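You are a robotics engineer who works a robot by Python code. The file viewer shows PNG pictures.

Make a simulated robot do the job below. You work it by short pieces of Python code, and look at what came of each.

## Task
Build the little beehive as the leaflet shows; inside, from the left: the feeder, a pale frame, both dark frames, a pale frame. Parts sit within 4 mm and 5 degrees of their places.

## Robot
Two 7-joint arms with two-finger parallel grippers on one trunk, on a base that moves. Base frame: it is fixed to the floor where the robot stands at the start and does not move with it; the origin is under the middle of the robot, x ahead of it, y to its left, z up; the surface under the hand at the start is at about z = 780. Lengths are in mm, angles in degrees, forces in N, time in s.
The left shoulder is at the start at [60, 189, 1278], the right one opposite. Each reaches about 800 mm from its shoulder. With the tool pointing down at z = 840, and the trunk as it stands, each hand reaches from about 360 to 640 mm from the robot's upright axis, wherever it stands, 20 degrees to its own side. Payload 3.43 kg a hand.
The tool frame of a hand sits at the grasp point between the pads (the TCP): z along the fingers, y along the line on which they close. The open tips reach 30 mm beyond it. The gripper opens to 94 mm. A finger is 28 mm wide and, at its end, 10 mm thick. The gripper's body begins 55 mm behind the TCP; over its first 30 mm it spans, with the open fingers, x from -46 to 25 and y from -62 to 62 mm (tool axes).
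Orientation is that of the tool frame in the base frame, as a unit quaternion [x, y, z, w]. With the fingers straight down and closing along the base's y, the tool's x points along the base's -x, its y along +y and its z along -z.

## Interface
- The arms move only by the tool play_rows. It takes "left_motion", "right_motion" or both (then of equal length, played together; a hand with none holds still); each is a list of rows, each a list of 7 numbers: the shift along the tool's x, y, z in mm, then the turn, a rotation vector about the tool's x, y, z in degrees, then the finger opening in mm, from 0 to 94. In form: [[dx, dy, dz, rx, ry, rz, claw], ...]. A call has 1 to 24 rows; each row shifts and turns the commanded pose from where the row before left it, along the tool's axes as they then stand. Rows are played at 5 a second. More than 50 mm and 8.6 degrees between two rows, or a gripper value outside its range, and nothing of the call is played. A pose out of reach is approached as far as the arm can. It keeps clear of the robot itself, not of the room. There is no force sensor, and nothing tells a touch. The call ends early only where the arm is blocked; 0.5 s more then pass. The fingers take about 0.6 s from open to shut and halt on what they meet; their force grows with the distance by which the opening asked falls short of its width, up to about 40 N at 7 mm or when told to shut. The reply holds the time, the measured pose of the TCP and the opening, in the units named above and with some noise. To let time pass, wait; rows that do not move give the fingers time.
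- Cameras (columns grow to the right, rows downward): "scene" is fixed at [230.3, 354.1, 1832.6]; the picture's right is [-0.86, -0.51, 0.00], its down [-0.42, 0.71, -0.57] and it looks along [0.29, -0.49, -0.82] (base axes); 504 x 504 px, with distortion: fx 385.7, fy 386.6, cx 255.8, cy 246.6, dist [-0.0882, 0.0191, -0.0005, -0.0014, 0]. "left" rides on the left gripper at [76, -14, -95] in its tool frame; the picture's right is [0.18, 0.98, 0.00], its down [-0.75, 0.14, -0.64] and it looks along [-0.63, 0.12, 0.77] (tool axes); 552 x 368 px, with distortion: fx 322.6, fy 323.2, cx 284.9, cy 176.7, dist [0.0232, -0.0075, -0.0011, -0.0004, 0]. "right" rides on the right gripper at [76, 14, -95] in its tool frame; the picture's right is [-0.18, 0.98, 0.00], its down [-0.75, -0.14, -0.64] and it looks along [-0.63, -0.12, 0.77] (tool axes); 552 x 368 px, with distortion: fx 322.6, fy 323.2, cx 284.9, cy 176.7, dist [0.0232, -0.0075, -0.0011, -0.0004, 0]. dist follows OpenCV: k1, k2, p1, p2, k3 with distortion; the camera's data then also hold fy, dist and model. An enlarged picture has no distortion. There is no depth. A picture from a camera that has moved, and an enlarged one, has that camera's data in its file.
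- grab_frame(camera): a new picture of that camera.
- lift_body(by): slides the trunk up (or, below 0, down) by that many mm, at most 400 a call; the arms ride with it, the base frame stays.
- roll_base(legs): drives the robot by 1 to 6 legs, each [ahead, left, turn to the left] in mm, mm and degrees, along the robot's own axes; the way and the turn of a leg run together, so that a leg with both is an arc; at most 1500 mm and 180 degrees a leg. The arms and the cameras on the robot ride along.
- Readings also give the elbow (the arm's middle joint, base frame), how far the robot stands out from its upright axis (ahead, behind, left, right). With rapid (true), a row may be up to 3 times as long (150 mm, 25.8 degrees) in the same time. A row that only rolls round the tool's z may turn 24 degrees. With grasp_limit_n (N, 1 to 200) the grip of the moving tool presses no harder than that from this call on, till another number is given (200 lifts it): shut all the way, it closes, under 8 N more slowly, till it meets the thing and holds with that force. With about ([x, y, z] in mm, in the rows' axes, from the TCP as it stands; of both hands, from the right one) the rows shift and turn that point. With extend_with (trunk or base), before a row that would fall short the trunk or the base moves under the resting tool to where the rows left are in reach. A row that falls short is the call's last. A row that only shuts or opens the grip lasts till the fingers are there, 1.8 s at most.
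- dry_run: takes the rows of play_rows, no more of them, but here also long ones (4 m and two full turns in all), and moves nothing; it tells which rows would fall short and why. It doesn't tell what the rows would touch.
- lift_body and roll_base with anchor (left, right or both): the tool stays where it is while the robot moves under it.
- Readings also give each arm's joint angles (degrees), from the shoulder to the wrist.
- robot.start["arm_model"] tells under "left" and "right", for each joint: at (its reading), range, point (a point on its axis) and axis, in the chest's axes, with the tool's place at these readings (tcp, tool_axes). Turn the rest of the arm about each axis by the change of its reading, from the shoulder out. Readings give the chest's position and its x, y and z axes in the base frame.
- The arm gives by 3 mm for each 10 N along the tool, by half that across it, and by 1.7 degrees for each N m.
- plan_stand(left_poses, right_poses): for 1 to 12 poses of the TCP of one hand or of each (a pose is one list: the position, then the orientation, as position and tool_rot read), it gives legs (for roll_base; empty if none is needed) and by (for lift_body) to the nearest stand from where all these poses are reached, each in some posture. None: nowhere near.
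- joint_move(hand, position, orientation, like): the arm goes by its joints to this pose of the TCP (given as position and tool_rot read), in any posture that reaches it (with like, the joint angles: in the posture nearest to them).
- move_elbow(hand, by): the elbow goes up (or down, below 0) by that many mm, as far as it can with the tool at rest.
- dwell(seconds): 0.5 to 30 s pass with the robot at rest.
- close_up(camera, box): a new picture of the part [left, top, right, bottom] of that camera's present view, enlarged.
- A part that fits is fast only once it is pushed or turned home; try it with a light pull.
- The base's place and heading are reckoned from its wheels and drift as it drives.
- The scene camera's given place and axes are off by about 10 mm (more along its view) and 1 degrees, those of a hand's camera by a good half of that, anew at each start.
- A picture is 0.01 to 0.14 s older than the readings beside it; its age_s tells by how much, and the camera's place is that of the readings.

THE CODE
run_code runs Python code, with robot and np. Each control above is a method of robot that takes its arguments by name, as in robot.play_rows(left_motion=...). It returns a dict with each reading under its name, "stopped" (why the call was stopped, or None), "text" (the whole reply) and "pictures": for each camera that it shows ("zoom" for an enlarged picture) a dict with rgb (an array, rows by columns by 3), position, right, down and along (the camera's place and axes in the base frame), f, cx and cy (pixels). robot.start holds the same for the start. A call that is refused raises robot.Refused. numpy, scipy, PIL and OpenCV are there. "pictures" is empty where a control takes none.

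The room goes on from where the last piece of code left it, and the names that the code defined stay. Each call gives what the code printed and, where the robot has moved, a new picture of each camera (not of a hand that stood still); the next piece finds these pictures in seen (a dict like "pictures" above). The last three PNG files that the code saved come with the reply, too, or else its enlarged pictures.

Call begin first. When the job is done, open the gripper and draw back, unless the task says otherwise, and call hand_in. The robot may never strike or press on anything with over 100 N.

Request:
begin()

```text
The code runs in /workdir/runs/start0.
time_s: 0.0
left_position: [280.6, -55.7, 1099.8]
left_tool_rot: [0.0, 1.0, 0.001, -0.001]
left_grip_width: 93.9
left_joint angles: [-47.8, 21.7, 13.7, 118.7, 0.0, 26.0, 47.8]
left_elbow: [180.2, 55.3, 1533.5]
right_position: [285.4, -382.1, 1060.4]
right_tool_rot: [0.0, 1.0, 0.0, -0.001]
right_grip_width: 94.1
right_joint angles: [40.7, 15.0, 32.3, 115.2, -0.1, 17.5, -40.6]
right_elbow: [197.2, -306.7, 1512.6]
trunk travel left (down, up): [-850.0, 140.0]
robot x, y, heading: [-1.0, -0.5, 0.0]
stands out: [339.0, 230.0, 280.0, 445.0]
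chest position: [0.9, -1.8, 1278.6]
chest axes: [[1.0, 0.0, -0.0009], [0.0, 1.0, 0.0013], [0.0009, -0.0013, 1.0]]
at 0 s; pictures: scene, right, left
```

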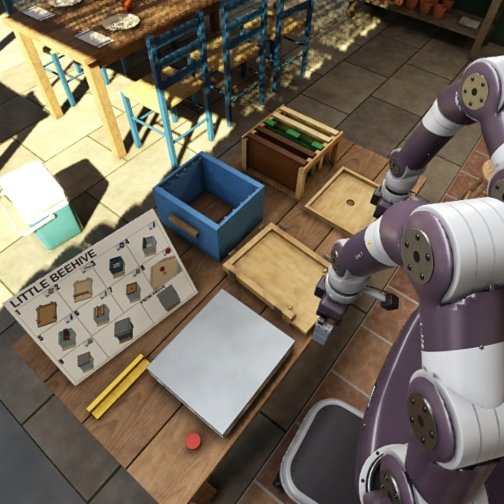

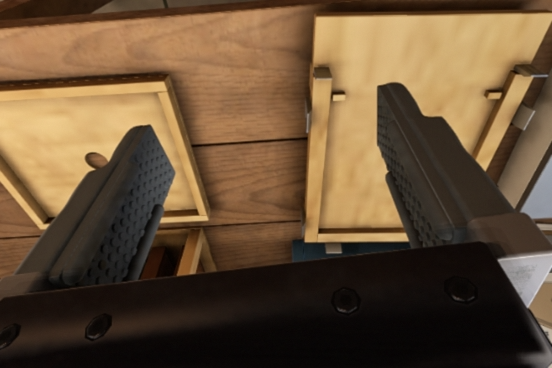

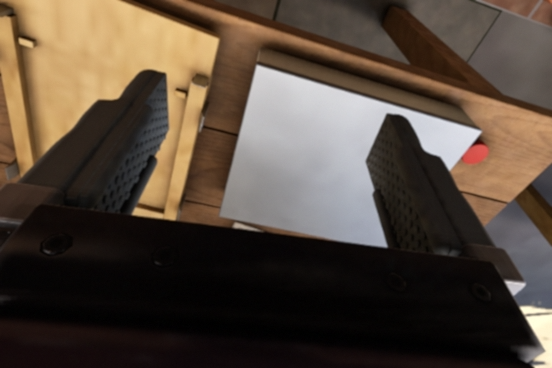

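```python
r=robot.close_up(camera="scene", box=[0,200,210,400])
print(r['text'])
from PIL import Image
Image.fromarray(r['pictures']['zoom']['rgb']).save('a.png')
print(r['pictures']['zoom']['rgb'].shape)
print(robot.start.keys())
print(robot.start['arm_model'])
```

```text
2.26 times; it has an f, cx and cy of its own
(504, 504, 3)
dict_keys(['stopped', 'text', 'time_s', 'left_position', 'left_tool_rot', 'left_grip_width', 'left_joint angles', 'left_elbow', 'right_position', 'right_tool_rot', 'right_grip_width', 'right_joint angles', 'right_elbow', 'trunk travel left (down, up)', 'robot x, y, heading', 'stands out', 'chest position', 'chest axes', 'pictures', 'arm_model'])
{'left': {'at': [-47.84, 21.7, 13.69, 118.66, 0.02, 25.95, 47.82], 'range': [[-129.0, 129.0], [-18.0, 155.0], [-26.0, 95.0], [2.0, 147.0], [-164.0, 164.0], [-115.0, 55.0], [-172.0, 172.0]], 'point': [[59.0, 190.4, -99.8], [58.9, 190.5, 0.2], [98.1, 147.2, 147.8], [178.7, 58.3, 257.3], [225.1, 7.0, 194.8], [279.3, -52.9, 29.6], [279.4, -53.0, -40.4]], 'axis': [[-0.0009, 0.0013, 1.0], [0.7413, 0.6712, -0.0002], [0.7413, 0.6712, -0.0002], [0.7413, 0.6712, -0.0002], [-0.2946, 0.3257, 0.8984], [0.7411, 0.6714, -0.0004], [-0.0009, 0.0016, 1.0]], 'slides': [False, False, False, False, False, False, False], 'tcp': [279.5, -53.2, -175.4], 'tool_axes': [[-1.0, 0.0, -0.0009], [0.0, 1.0, -0.0016], [0.0009, -0.0016, -1.0]]}, 'right': {'at': [40.69, 14.97, 32.32, 115.22, -0.06, 17.47, -40.64], 'range': [[-129.0, 129.0], [-18.0, 155.0], [-26.0, 95.0], [2.0, 147.0], [-164.0, 164.0], [-115.0, 55.0], [-172.0, 172.0]], 'point': [[59.0, -187.3, -99.3], [58.9, -187.1, 0.7], [89.8, -213.7, 154.1], [196.1, -304.9, 236.6], [240.9, -343.6, 164.5], [283.0, -379.8, -10.8], [283.1, -379.9, -80.8]], 'axis': [[0.0009, -0.0013, -1.0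], [0.6519, 0.7583, -0.0004], [0.6519, 0.7583, -0.0004], [0.6519, 0.7583, -0.0004], [0.2287, -0.1972, -0.9533], [0.6512, 0.7589, -0.0007], [0.0009, -0.0017, -1.0]], 'slides': [False, False, False, False, False, False, False], 'tcp': [283.2, -380.2, -215.8], 'tool_axes': [[-1.0, -0.0001, -0.0009], [-0.0001, 1.0, -0.0017], [0.0009, -0.0017, -1.0]]}}
at 0 s; pictures: a.png
```

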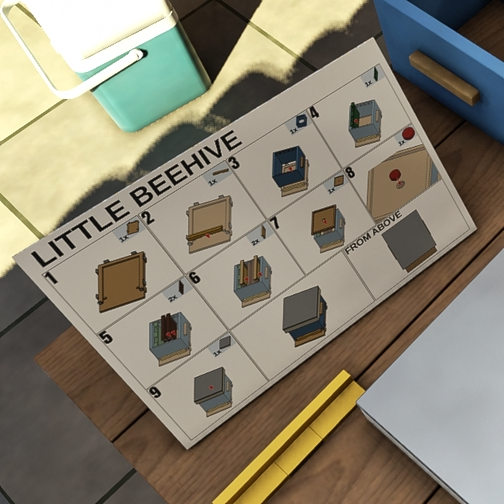

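```python
import cv2
def zoom(cam, box, name=None):
    r=robot.close_up(camera=cam, box=box)
    p=r['pictures']['zoom']
    if name: Image.fromarray(p['rgb']).save(name)
    return p
zoom('scene',[15,265,105,355],'a.png')
zoom('scene',[85,225,175,315],'b.png')
zoom('scene',[55,290,145,380],'c.png')
```

```text
at 0 s; pictures: a.png, b.png, c.png
```

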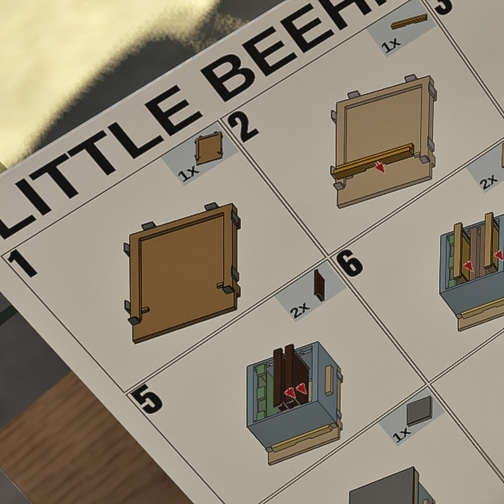

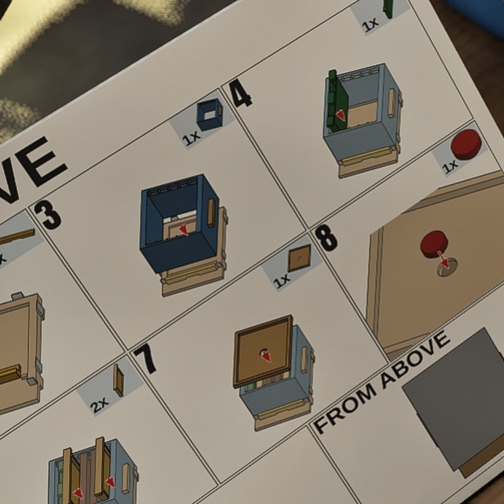

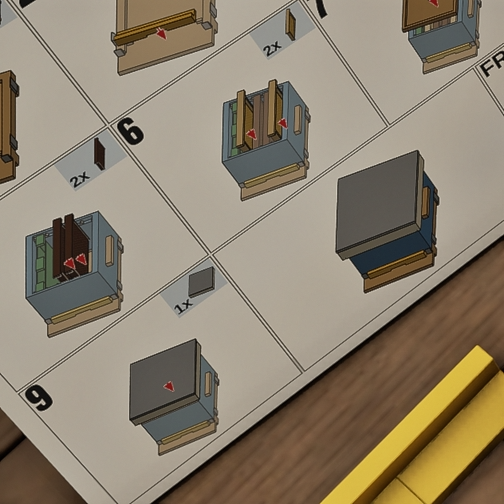

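```python
zoom('scene',[140,90,360,280],'a.png')
zoom('scene',[210,150,400,345],'b.png')
zoom('scene',[70,280,310,490],'c.png')
```

```text
at 0 s; pictures: a.png, b.png, c.png
```

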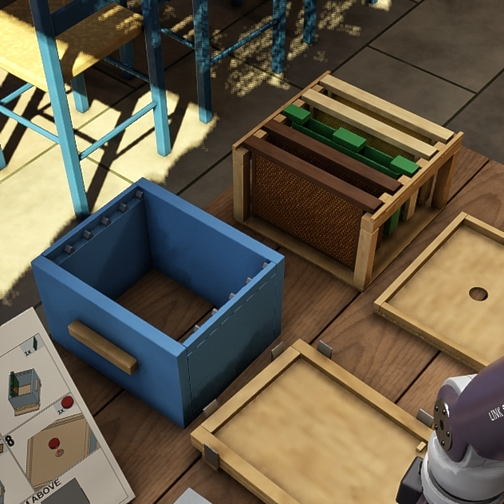

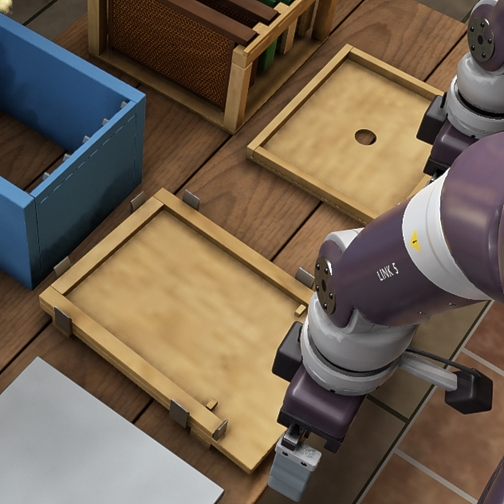

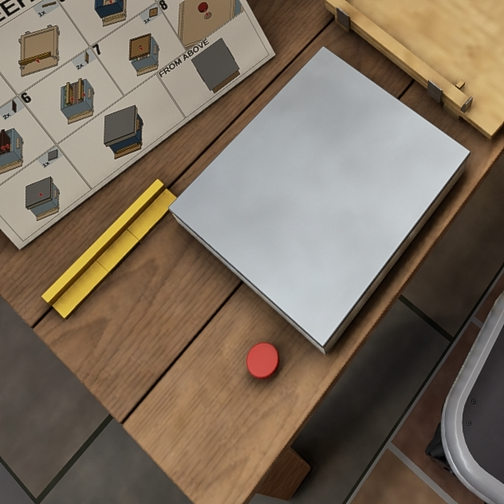

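```python
from scipy.spatial.transform import Rotation as Rot
import time, pickle
P0=robot.start['pictures']
for k,v in P0.items(): print(k,{a:(b if a!='rgb' else b.shape) for a,b in v.items()})
def camR(p): return np.array([p['right'],p['down'],p['along']],float)
def KD(p):
    f=p['f']; fy=p.get('fy',f) or f
    K=np.array([[f,0,p['cx']],[0,fy,p['cy']],[0,0,1.]])
    d=p.get('dist',None)
    return K,(np.array(d,float) if d is not None else np.zeros(5))
def ray(p,uv):
    K,d=KD(p)
    n=cv2.undistortPoints(np.array(uv,float).reshape(-1,1,2),K,d).reshape(-1,2)
    v=np.c_[n,np.ones(len(n))]@camR(p)
    return np.array(p['position'],float), v/np.linalg.norm(v,axis=1)[:,None]
def onz(p,uv,z):
    o,v=ray(p,uv)
    t=(z-o[2])/v[:,2]
    return o+v*t[:,None]
def proj(p,X):
    K,d=KD(p)
    X=np.array(X,float).reshape(-1,3)
    c=(X-np.array(p['position']))@camR(p).T
    uv,_=cv2.projectPoints(c,np.zeros(3),np.zeros(3),K,d)
    return uv.reshape(-1,2)
def topview(p,z,x0,x1,y0,y1,s=1.0,grid=50,name=None):
    xs=np.arange(x1,x0,-1/s); ys=np.arange(y1,y0,-1/s)
    Y,X=np.meshgrid(ys,xs)
    uv=proj(p,np.c_[X.ravel(),Y.ravel(),np.full(X.size,z)]).reshape(X.shape+(2,)).astype(np.float32)
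    im=cv2.remap(p['rgb'],uv[...,0],uv[...,1],cv2.INTER_CUBIC)
    im=np.ascontiguousarray(im)
    if grid:
        ov=im.copy()
        for x in np.arange(np.ceil(x0/grid)*grid,x1,grid):
            r=int(round((x1-x)*s)); cv2.line(ov,(0,r),(im.shape[1],r),(255,255,255),1)
        for y in np.arange(np.ceil(y0/grid)*grid,y1,grid):
            c=int(round((y1-y)*s)); cv2.line(ov,(c,0),(c,im.shape[0]),(255,255,255),1)
        im=cv2.addWeighted(im,0.7,ov,0.3,0)
        for x in np.arange(np.ceil(x0/grid)*grid,x1,grid):
            r=int(round((x1-x)*s)); cv2.putText(im,str(int(x)),(2,r-2),0,0.35,(255,255,0),1)
        for y in np.arange(np.ceil(y0/grid)*grid,y1,grid):
            c=int(round((y1-y)*s)); cv2.putText(im,str(int(y)),(c+1,10),0,0.35,(255,255,0),1)
    if name: Image.fromarray(im).save(name)
    return im
topview(P0['scene'],780,150,1050,-750,650,0.8,100,'a.png');
```

```text
scene {'position': array([ 230.3,  354.1, 1832.6]), 'right': array([-0.8575, -0.5144,  0.    ]), 'down': array([-0.424 ,  0.7068, -0.5662]), 'along': array([ 0.2913, -0.4855, -0.8243]), 'f': 385.7, 'cx': 255.8, 'cy': 246.6, 'fy': 386.6, 'dist': array([-0.0882,  0.0191, -0.0005, -0.0014,  0.    ]), 'model': 'radial', 'age_s': 0.123, 'rgb': (504, 504, 3)}
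right {'position': array([ 209.4, -368.2, 1154.9]), 'right': array([0.1843, 0.9828, 0.0016]), 'down': array([ 0.754 , -0.1424,  0.6413]), 'along': array([ 0.6306, -0.117 , -0.7673]), 'f': 322.6, 'cx': 284.9, 'cy': 176.7, 'fy': 323.2, 'dist': array([ 0.0232, -0.0075, -0.0011, -0.0004,  0.    ]), 'model': 'radial', 'age_s': 0.118, 'rgb': (368, 552, 3)}
left {'position': array([ 205.1,  -71.7, 1195.7]), 'right': array([-0.1844,  0.9828,  0.0013]), 'down': array([0.753 , 0.1404, 0.6429]), 'along': array([ 0.6317,  0.1195, -0.7659]), 'f': 322.6, 'cx': 284.9, 'cy': 176.7, 'fy': 323.2, 'dist': array([ 0.0232, -0.0075, -0.0011, -0.0004,  0.    ]), 'model': 'radial', 'age_s': 0.108, 'rgb': (368, 552, 3)}
at 0 s; pictures: a.png
```

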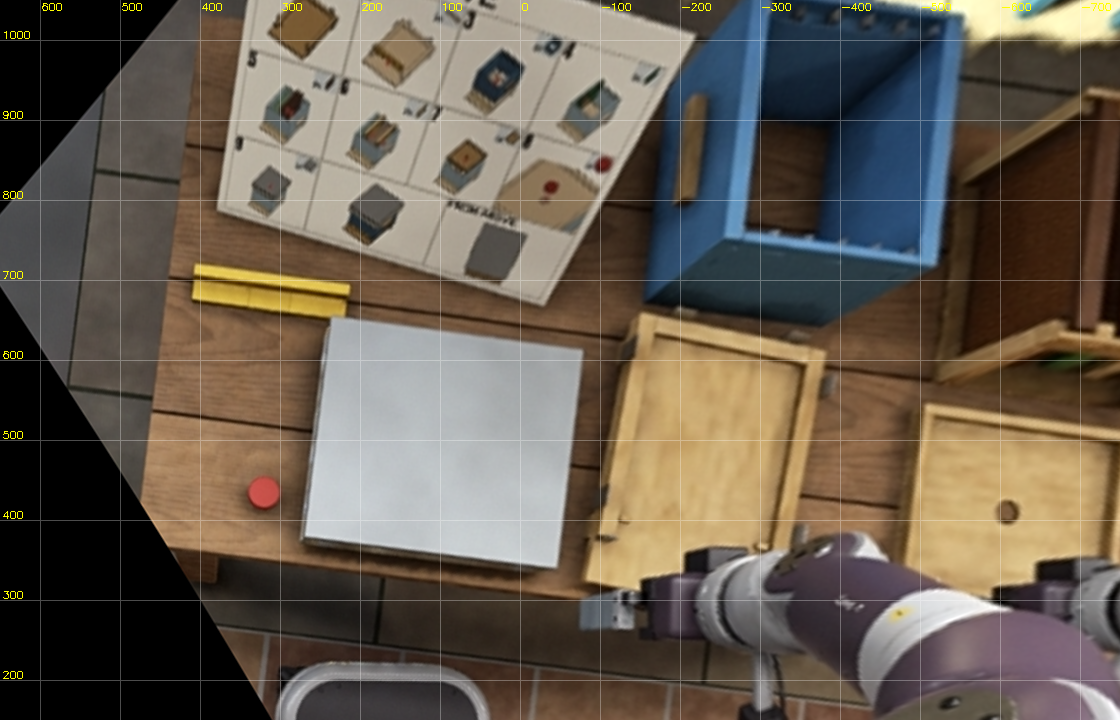

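```python
r=robot.grab_frame(camera='scene'); print(r.keys()); print(r['text'])
print([m for m in dir(robot) if not m.startswith('_')])
p=zoom('scene',[28,295,68,335],'a.png')
p=zoom('scene',[62,270,102,310],'b.png')
p=zoom('scene',[105,310,145,350],'c.png')
```

```text
dict_keys(['stopped', 'text', 'taken', 'pictures'])
taken
['Refused', 'start']
at 0 s; pictures: a.png, b.png, c.png
```

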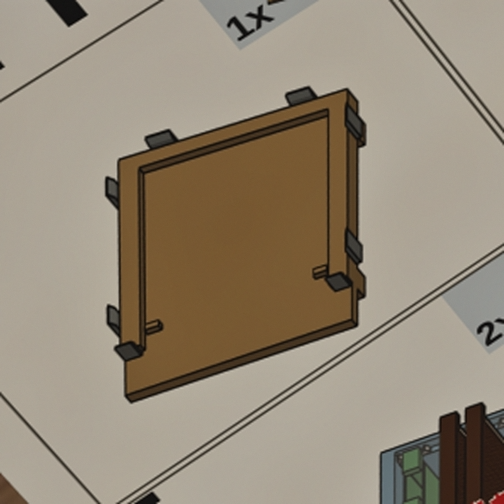

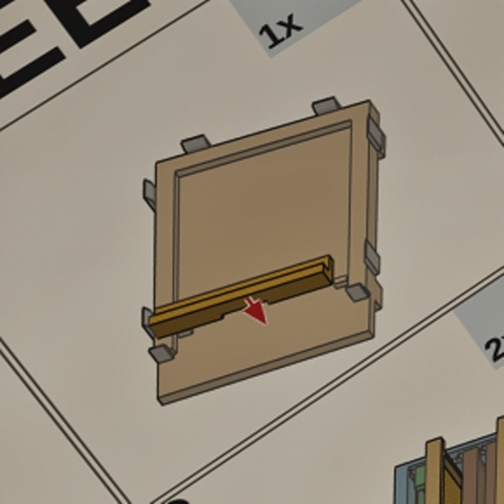

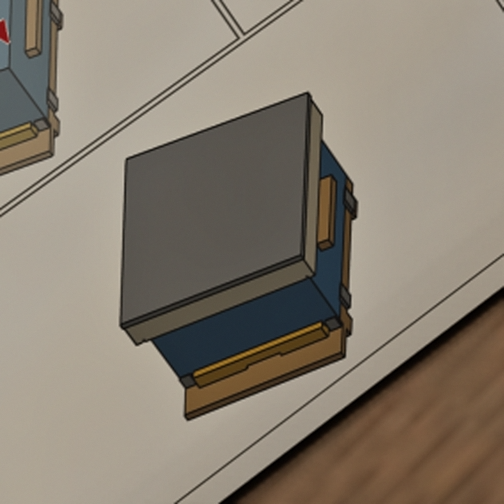

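```python
ps=robot.grab_frame(camera='scene')['pictures']['scene']
cor=[(5,303),(153,209),(199,291),(76,386)]
o,v=ray(ps,cor)
R=camR(ps)
n=(v@R.T); n=n[:,:2]/n[:,2:]
W,H=1800,1200
Hm=cv2.getPerspectiveTransform(np.float32([[0,0],[W,0],[W,H],[0,H]]),np.float32(n))
gx,gy=np.meshgrid(np.arange(W),np.arange(H))
q=np.c_[gx.ravel(),gy.ravel(),np.ones(gx.size)]@Hm.T
dirs=(q/q[:,2:])@R
out=np.zeros((H,W,3),np.uint8); best=np.full((H,W),1e9)
for cx in range(35,200,60):
  for cy in range(235,400,60):
    p=zoom('scene',[max(0,cx-42),cy-42,max(0,cx-42)+84,cy+42])
    c=dirs@camR(p).T
    u=(c[:,0]/c[:,2]*p['f']+p['cx']).reshape(H,W); w=(c[:,1]/c[:,2]*p.get('fy',p['f'])+p['cy']).reshape(H,W)
    im=cv2.remap(p['rgb'],u.astype(np.float32),w.astype(np.float32),cv2.INTER_CUBIC)
    d=np.maximum(abs(u-252),abs(w-252))
    m=(d<best)&(d<250); out[m]=im[m]; best[m]=d[m]
print({a:b for a,b in p.items() if a!='rgb'})
leaf=out
Image.fromarray(out[100:850,:900]).save('a.png');Image.fromarray(out[100:850,900:]).save('b.png');Image.fromarray(out[800:,:1400]).save('c.png')
```

```text
{'position': array([ 230.3,  354.1, 1832.6]), 'right': array([-0.8575, -0.5144,  0.    ]), 'down': array([-0.424 ,  0.7068, -0.5662]), 'along': array([ 0.2913, -0.4855, -0.8243]), 'f': 2225.6, 'cx': 843.9, 'cy': -383.9, 'age_s': 0.123}
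at 0 s; pictures: a.png, b.png, c.png
```

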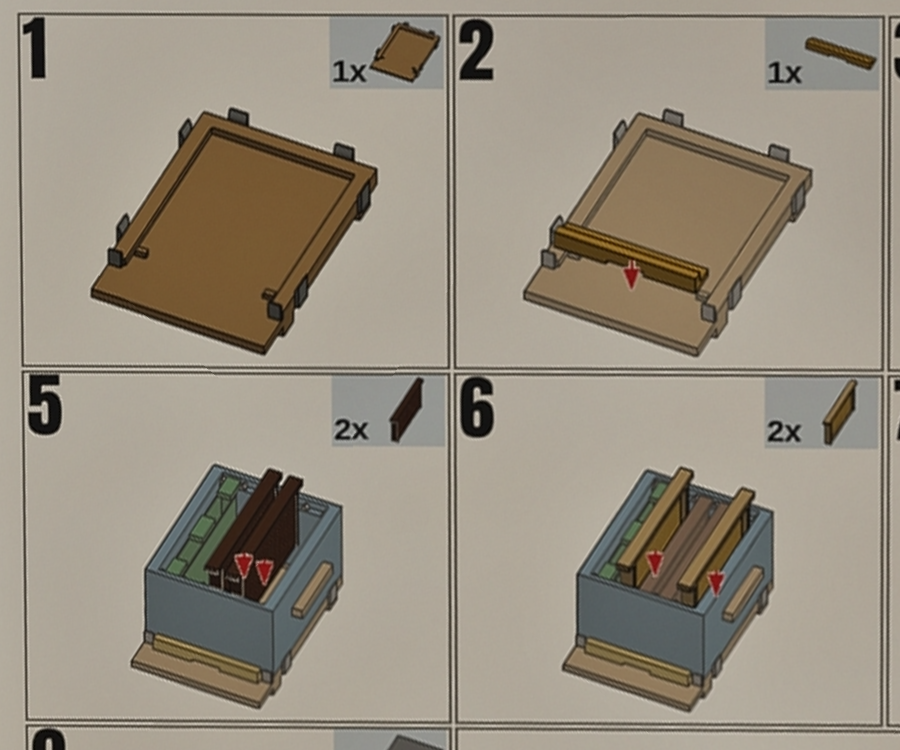

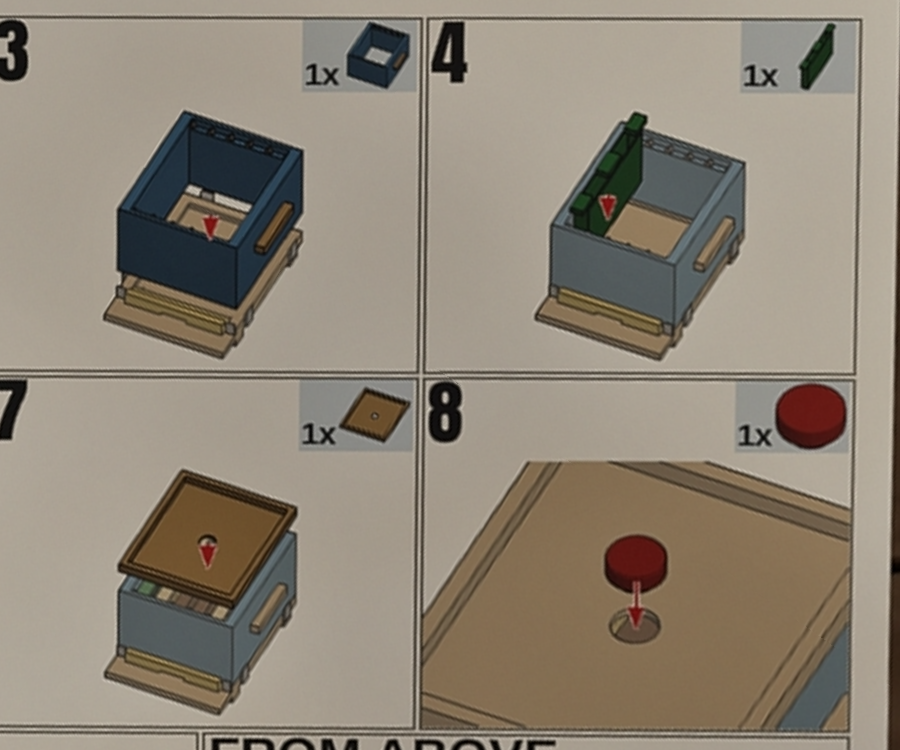

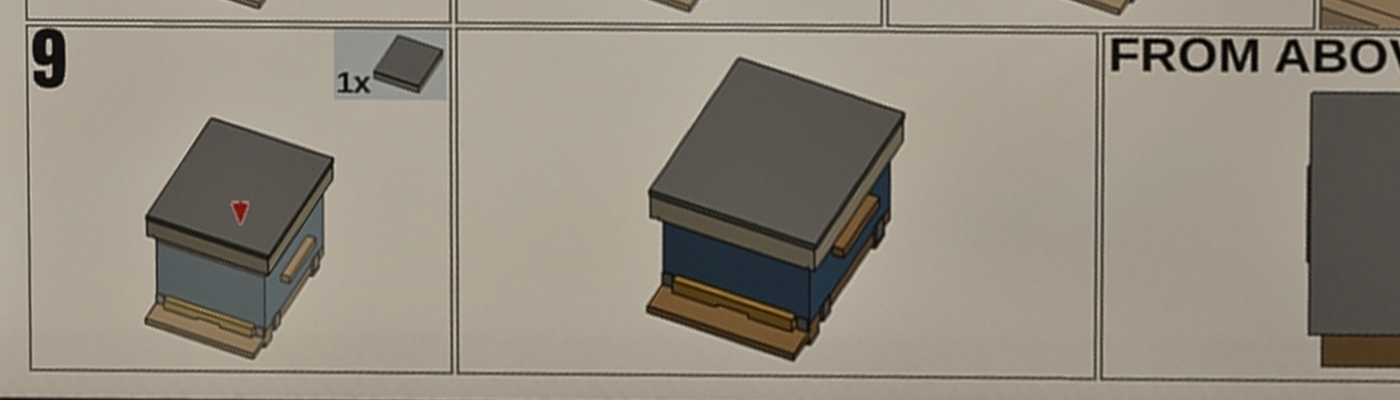

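```python
from scipy.spatial.transform import Slerp
S={}
def upd(r):
    for k,v in r.items():
        if k not in('pictures','text'): S[k]=v
    return r
upd(robot.start)
def pose(h): return np.array(S[h+'_position'],float), Rot.from_quat(S[h+'_tool_rot'])
def RZ(a): return Rot.from_euler('z',a,degrees=True)
def RY(a): return Rot.from_euler('y',a,degrees=True)
def RX(a): return Rot.from_euler('x',a,degrees=True)
DOWN=Rot.from_quat([0,1,0,0])
def ori(yaw=0,pitch=0,roll=0):
    # pitch>0: fingers point forward (along yaw dir); roll>0: fingers point to the left
    return RZ(yaw)*RY(-pitch)*RX(roll)*DOWN
def ypr(R):
    a=(R*DOWN.inv()).as_euler('ZYX',degrees=True); return np.round([a[0],-a[1],a[2]],2)
G={'left':94.,'right':94.}
CMD={h:pose(h) for h in('left','right')}
def interp(p0,R0,p1,R1,n):
    sl=Slerp([0,1],Rot.concatenate([R0,R1]))
    return [(p0+(p1-p0)*t, sl(t)) for t in np.arange(1,n+1)/n]
def torows(p0,R0,path,g):
    rows=[]
    gs=g if hasattr(g,'__len__') else [g]*len(path)
    for (p,R),gg in zip(path,gs):
        rows.append([*map(float,R0.inv().apply(p-p0)),*map(float,(R0.inv()*R).as_rotvec(degrees=True)),float(gg)])
        p0,R0=p,R
    return rows
def show():
    for h in('left','right'):
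        p,R=pose(h); print(h,np.round(p,1),ypr(R),'g',S[h+'_grip_width'],'j',S[h+'_joint angles'],'err',np.round(p-CMD[h][0],1))
    print('t',S['time_s'],'base',S['robot x, y, heading'],'chest',S['chest position'])
def sync():
    for h in('left','right'): CMD[h]=pose(h)
def play(paths,grips=None,dry=False,**kw):
    # paths: {hand:[(p,R),...]}
    grips=grips or {}
    rows={h:torows(*CMD[h],paths[h],grips.get(h,G[h])) for h in paths}
    n=len(next(iter(rows.values())))
    if dry:
        r=robot.dry_run(**{h+'_motion':rows[h][:24] for h in rows}); print(r['text']); return r
    for i in range(0,n,24):
        r=upd(robot.play_rows(**{h+'_motion':rows[h][i:i+24] for h in rows},**kw))
        for h in rows: G[h]=rows[h][min(n,i+24)-1][6]
        if r['stopped']:
            print('STOPPED',r['stopped']); print(r['text'][:600]); sync(); raise RuntimeError('stopped')
    for h in paths: CMD[h]=paths[h][-1]
    return r
def go(step=40,astep=7,dry=False,kw={},**tg):
    # left=(p,R) / right=(p,R); None keeps
    T={}
    for h,(p,R) in tg.items():
        T[h]=(CMD[h][0] if p is None else np.array(p,float), CMD[h][1] if R is None else R)
    n=1
    for h,(p,R) in T.items():
        n=max(n,int(np.ceil(np.linalg.norm(p-CMD[h][0])/step)),int(np.ceil(np.degrees((CMD[h][1].inv()*R).magnitude())/astep)))
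    if dry: n=min(n,24)
    return play({h:interp(*CMD[h],*T[h],n) for h in T},dry=dry,**kw)
def grip(lim=None,**g):
    kw={} if lim is None else {'grasp_limit_n':lim}
    return play({h:[CMD[h]] for h in g},grips=g,**kw)
def pic(c):
    return robot.grab_frame(camera=c)['pictures'][c]
def save(p,name,s=1,flip=False):
    im=p['rgb'] if isinstance(p,dict) else p
    if s!=1: im=cv2.resize(im,None,fx=s,fy=s,interpolation=cv2.INTER_CUBIC)
    if flip: im=im[::-1,::-1]
    Image.fromarray(np.ascontiguousarray(im)).save(name)
print(ypr(ori(10,20,5)), ori(0,20,0).apply([0,0,1]), ori(0,0,20).apply([0,0,1]))
go(left=([420,250,1100],ori(0)),right=([400,-250,1100],ori(0)),dry=True)
```

```text
[10. 20.  5.] [ 0.34202014  0.         -0.93969262] [ 0.          0.34202014 -0.93969262]
every row is in reach
at 0 s; pictures: scene
```

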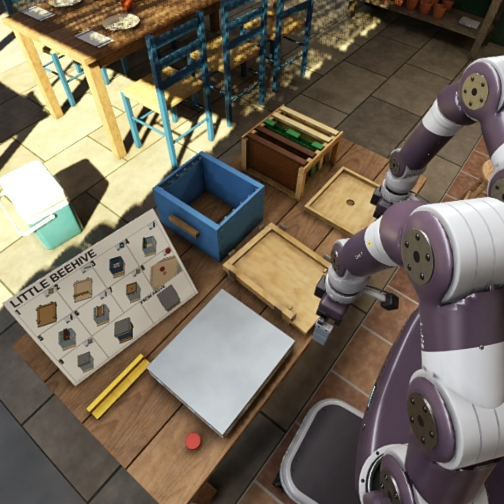

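```python
go(left=([440,290,1080],ori(0)),right=([470,-280,1130],ori(0)))
show()
V=[]
def snap(c,tag=''):
    p=pic(c); p['cam']=c; p['tag']=tag
    if c!='scene': p['tcp']=pose(c)
    p['base']=S['robot x, y, heading']
    V.append(p); return p
a=snap('left');b=snap('right')
save(a,'a.png',2,True);save(b,'b.png',2,True)
```

```text
left [ 440.2  291.7 1080.7] [-0.11  0.   -0.23] g 93.9 j [15.2, 32.2, 12.8, 103.7, 0.3, 31.3, -15.4] err [0.2 1.7 0.7]
right [ 472.2 -279.1 1131.2] [ 0.   -0.11  0.  ] g 94.1 j [12.4, 26.4, 18.4, 91.4, 0.1, 43.8, -12.5] err [2.2 0.9 1.2]
t 3.0 base [-1.0, -0.5, 0.0] chest [2.3, 0.6, 1278.4]
at 3 s; pictures: scene, right, left, a.png, b.png
```

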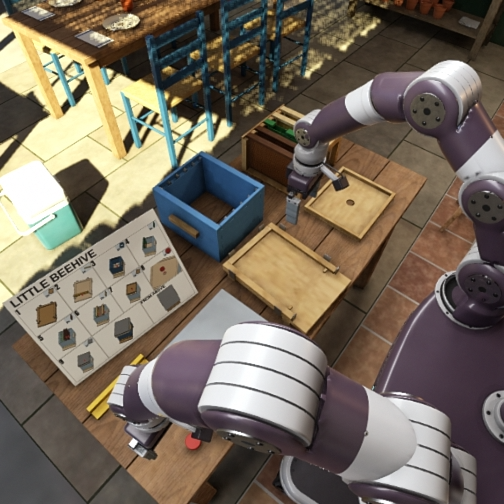

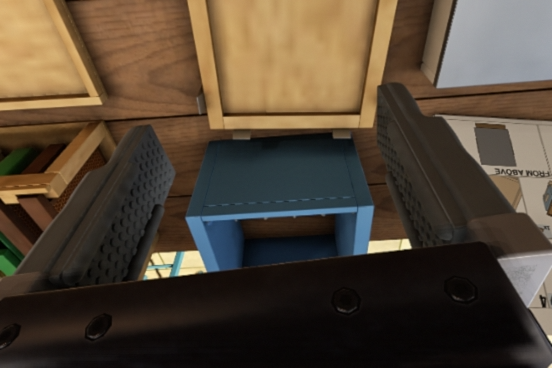

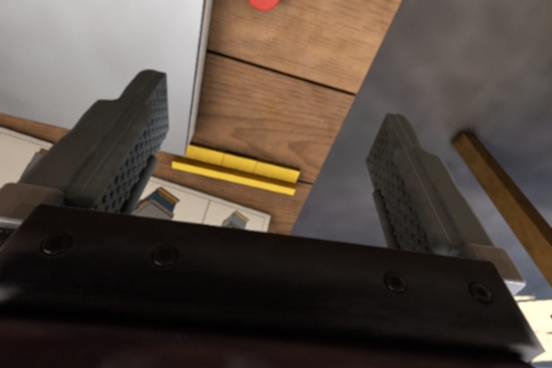

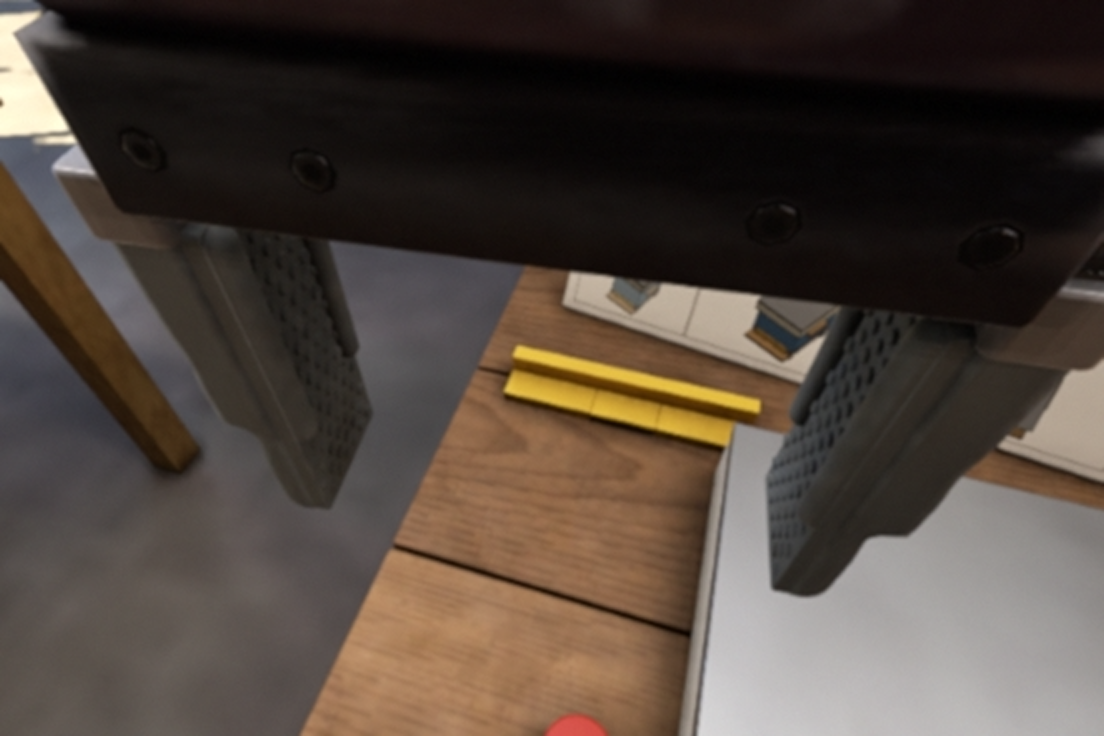

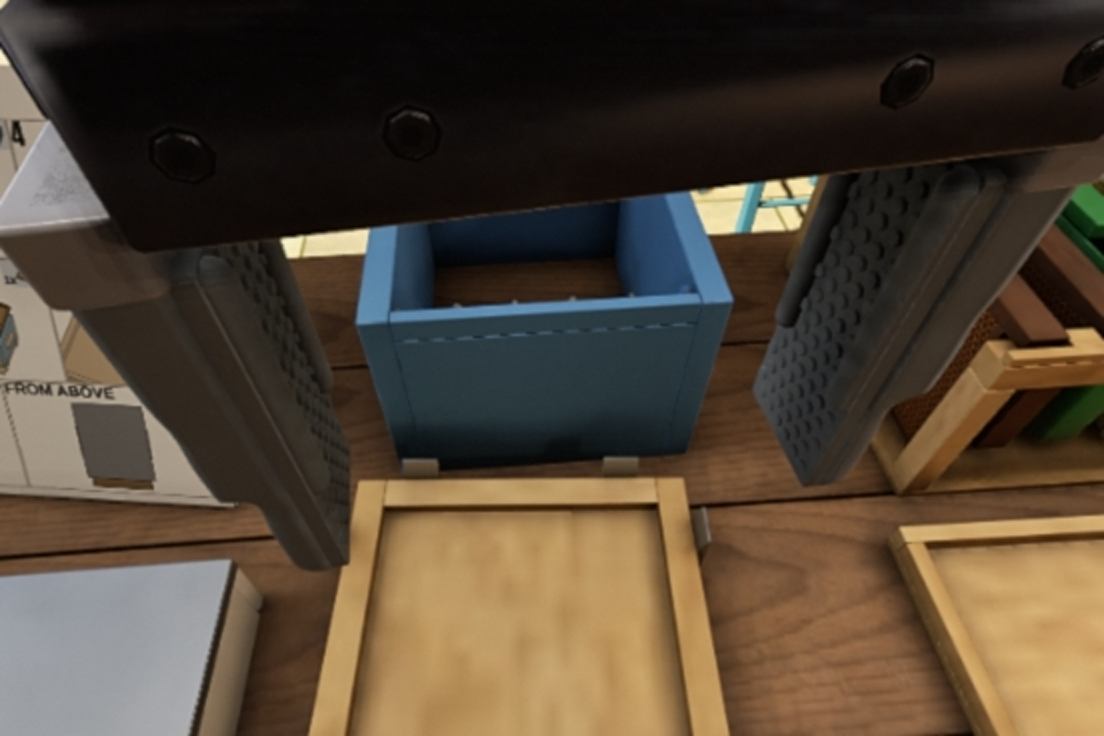

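```python
def snapz(c,tag=''):
    # full picture + sharper enlarged halves
    p=snap(c,tag)
    zs=[]
    for box in ([0,0,300,200],[126,0,426,200],[252,0,552,200]):
        z=zoom(c,box); zs.append(z)
    p['z']=zs
    return p
L=[([440,290,1080],ori(0)),([540,300,960],ori(0)),([470,200,1000],ori(35)),([480,330,1000],ori(-45)),([330,150,1050],ori(0,-5)),([400,260,1000],ori(-80)),([300,60,1000],ori(-30))]
Rr=[([470,-280,1130],ori(0)),([330,-230,1050],ori(0,-5)),([380,-380,1020],ori(40)),([460,-420,1050],ori(80)),([420,-480,1120],ori(-20)),([520,-420,1120],ori(-40)),([320,-520,1020],ori(-20,-5))]
for l,r in zip(L,Rr):
    go(left=l,right=r); upd(robot.dwell(seconds=0.5))
    snapz('left');snapz('right')
show()
def sheet(ps,name,cols=3,flip=True):
    ims=[(p['rgb'][::-1,::-1] if flip else p['rgb']) for p in ps]
    while len(ims)%cols: ims.append(np.zeros_like(ims[0]))
    Image.fromarray(np.vstack([np.hstack(ims[i:i+cols]) for i in range(0,len(ims),cols)])).save(name)
sheet(V[4::2],'a.png');sheet(V[5::2],'b.png')
print({a:b for a,b in V[-1]['z'][1].items() if a!='rgb'},V[-1]['z'][1]['rgb'].shape)
```

```text
left [ 298.6   61.6 1003.4] [-3.002e+01  1.100e-01  3.000e-02] g 93.9 j [-27.9, 29.2, 31.2, 119.3, 21.0, 0.1, -23.0] err [-1.4  1.6  3.4]
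right [ 320.4 -519.9 1022.7] [-20.16  -4.92   0.17] g 94.1 j [50.6, 42.1, 23.7, 83.5, -4.2, 35.0, -26.8] err [0.4 0.1 2.7]
t 23.3 base [-1.0, -0.5, 0.0] chest [2.1, -1.4, 1291.1]
{'position': array([ 261.1, -482.4, 1122.9]), 'right': array([ 0.5109,  0.8595, -0.0142]), 'down': array([ 0.708 , -0.4113,  0.5741]), 'along': array([ 0.4876, -0.3033, -0.8186]), 'f': 596.4, 'cx': 291.9, 'cy': 326.3, 'age_s': 0.111} (372, 552, 3)
at 23 s; pictures: scene, right, left, a.png, b.png
```

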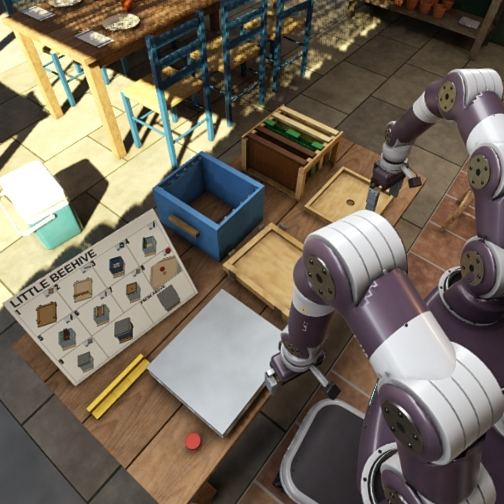

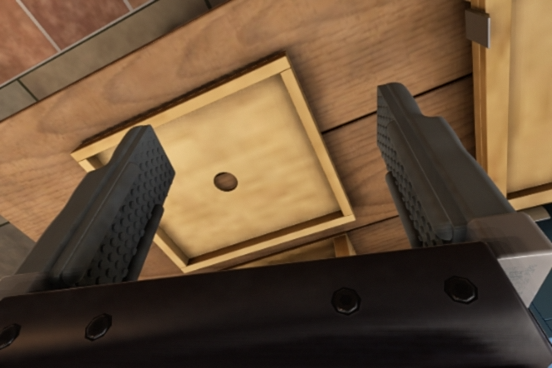

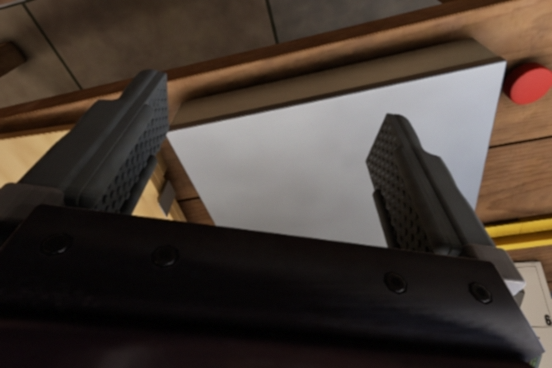

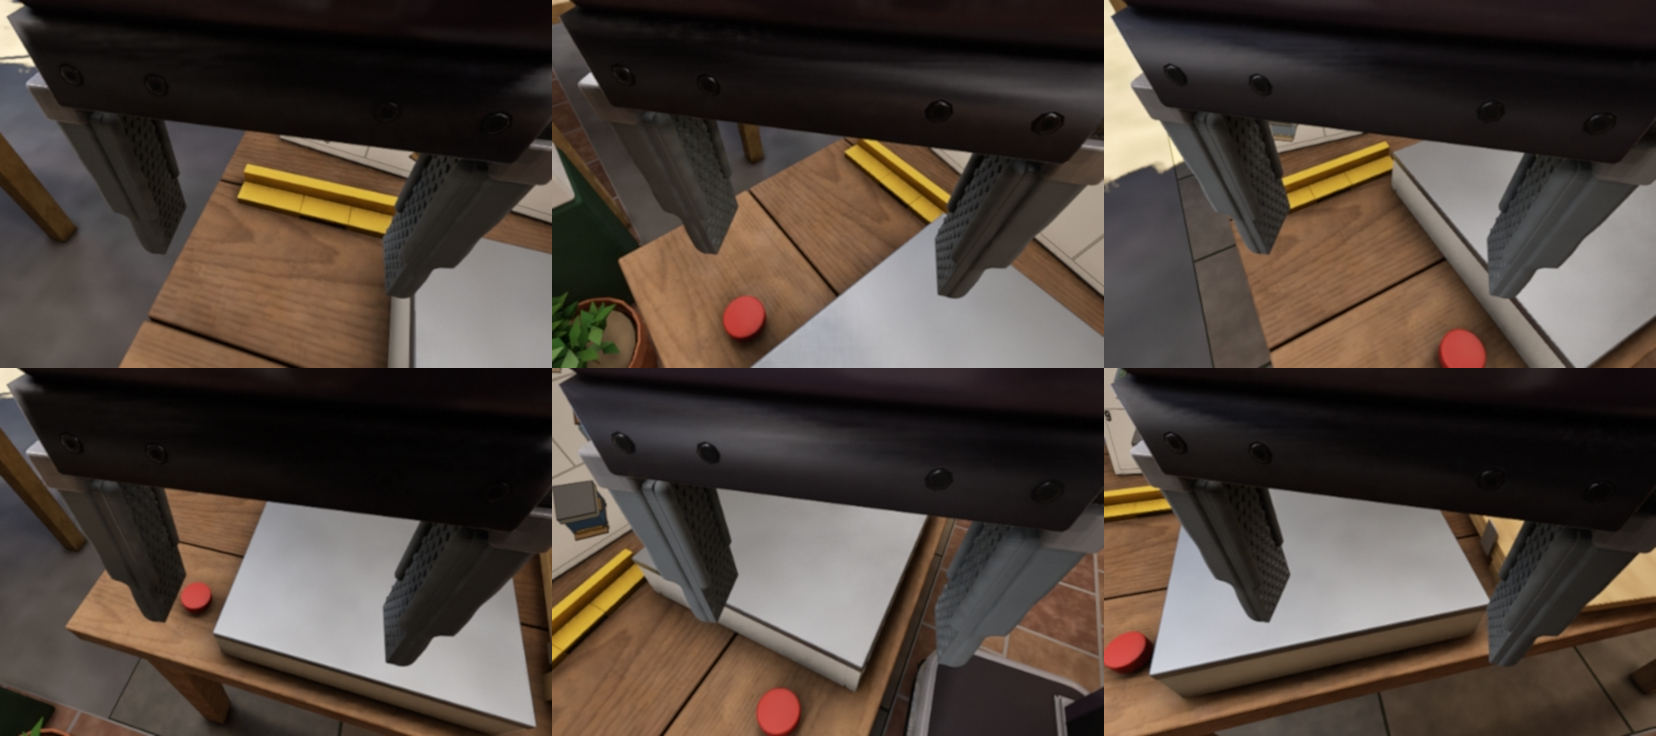

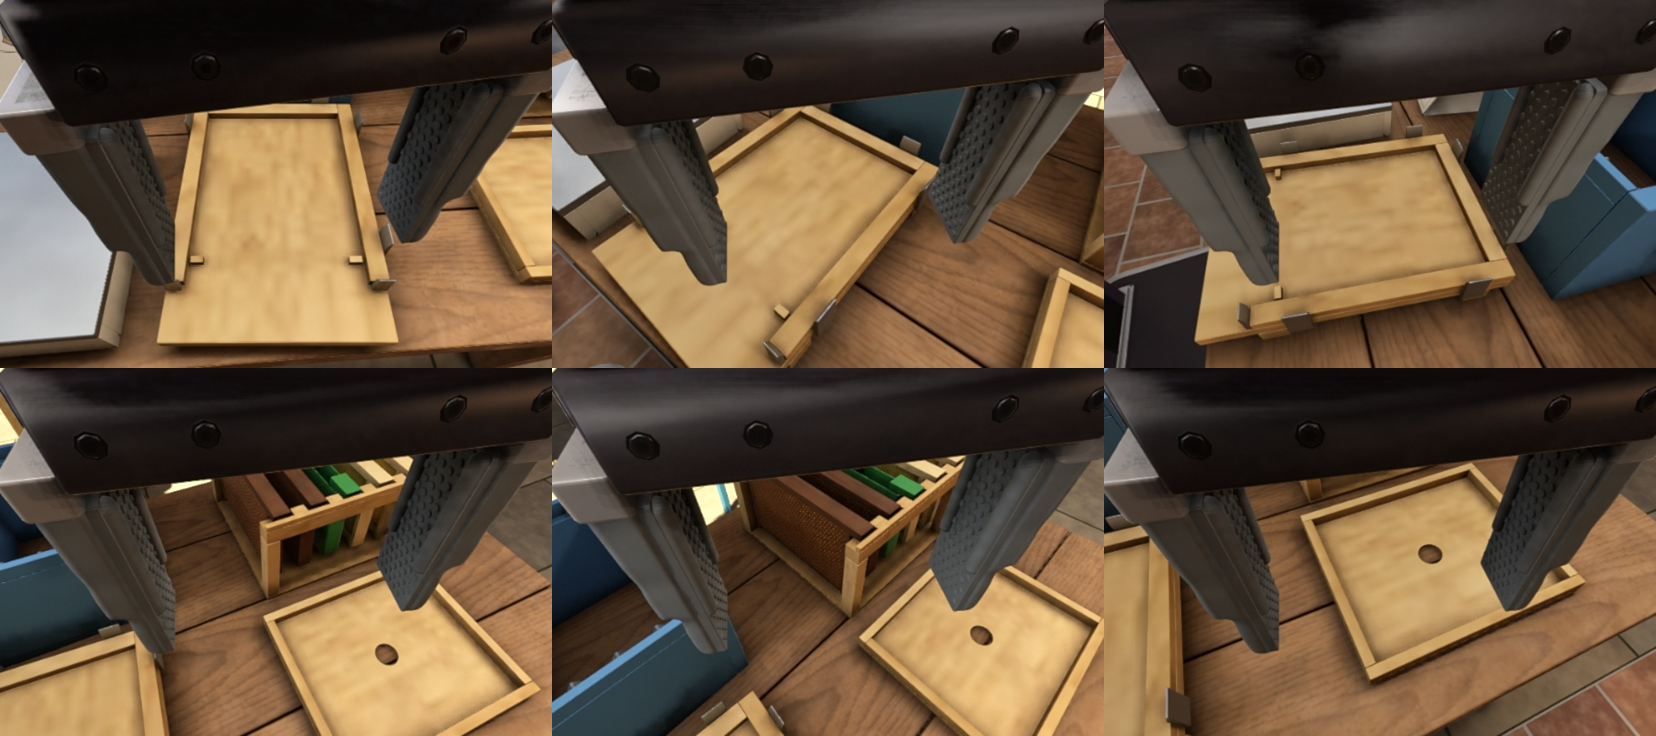

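```python
from scipy.optimize import least_squares
MASK={}
m=np.full((368,552),255,np.uint8)
cv2.fillPoly(m,[np.array([(0,270),(18,262),(50,215),(80,170),(108,152),(128,122),(155,120),(180,170),(160,235),(145,274),(408,244),(385,190),(372,140),(372,80),(405,76),(425,110),(448,112),(488,172),(520,208),(552,208),(552,368),(0,368)])],0)
MASK['right']=m
m=np.full((368,552),255,np.uint8)
cv2.fillPoly(m,[np.array([(0,180),(20,176),(60,130),(95,95),(118,93),(135,66),(170,66),(173,130),(157,175),(137,211),(382,241),(368,195),(360,155),(385,109),(410,112),(428,148),(445,154),(495,240),(530,280),(525,300),(552,340),(552,368),(0,368)])],0)
MASK['left']=m
ims=[]
for p in (V[2],V[3]):
    im=p['rgb'].copy(); im[MASK[p['cam']]==0]=im[MASK[p['cam']]==0]//2+np.array([100,0,0],np.uint8); ims.append(im)
save(np.vstack(ims),'c.png')
def rect(p,z,x0,x1,y0,y1,s):
    xs=np.arange(x1,x0,-1/s); ys=np.arange(y1,y0,-1/s)
    Y,X=np.meshgrid(ys,xs); P=np.c_[X.ravel(),Y.ravel(),np.full(X.size,z)]
    c=(P-p['position'])@camR(p).T
    ok=(c[:,2]>30)&(np.hypot(c[:,0],c[:,1])<1.15*c[:,2])
    uv=proj(p,P).astype(np.float32); uv[~ok]=-100; uv=uv.reshape(X.shape+(2,))
    im=cv2.remap(p['rgb'],uv[...,0],uv[...,1],cv2.INTER_CUBIC)
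    mk=cv2.remap(MASK.get(p.get('cam'),np.full(p['rgb'].shape[:2],255,np.uint8)),uv[...,0],uv[...,1],cv2.INTER_NEAREST)
    for zp in p.get('z',[]):
        u=proj(zp,P).astype(np.float32); u[~ok]=-100; u=u.reshape(X.shape+(2,))
        h,w=zp['rgb'].shape[:2]
        k=(u[...,0]>2)&(u[...,0]<w-3)&(u[...,1]>2)&(u[...,1]<h-3)
        i2=cv2.remap(zp['rgb'],u[...,0],u[...,1],cv2.INTER_CUBIC); im[k]=i2[k]
    im[mk==0]=0
    return im,mk
a=[rect(V[i],780,250,750,-50,500,1)[0] for i in (2,4,6,8,10,12)]
save(np.vstack([np.hstack(a[:3]),np.hstack(a[3:])]),'a.png')
a=[rect(V[i],780,220,720,-650,-100,1)[0] for i in (5,7,9,11,13,15)]
save(np.vstack([np.hstack(a[:3]),np.hstack(a[3:])]),'b.png')
```

```text
at 23 s; pictures: c.png, a.png, b.png
```

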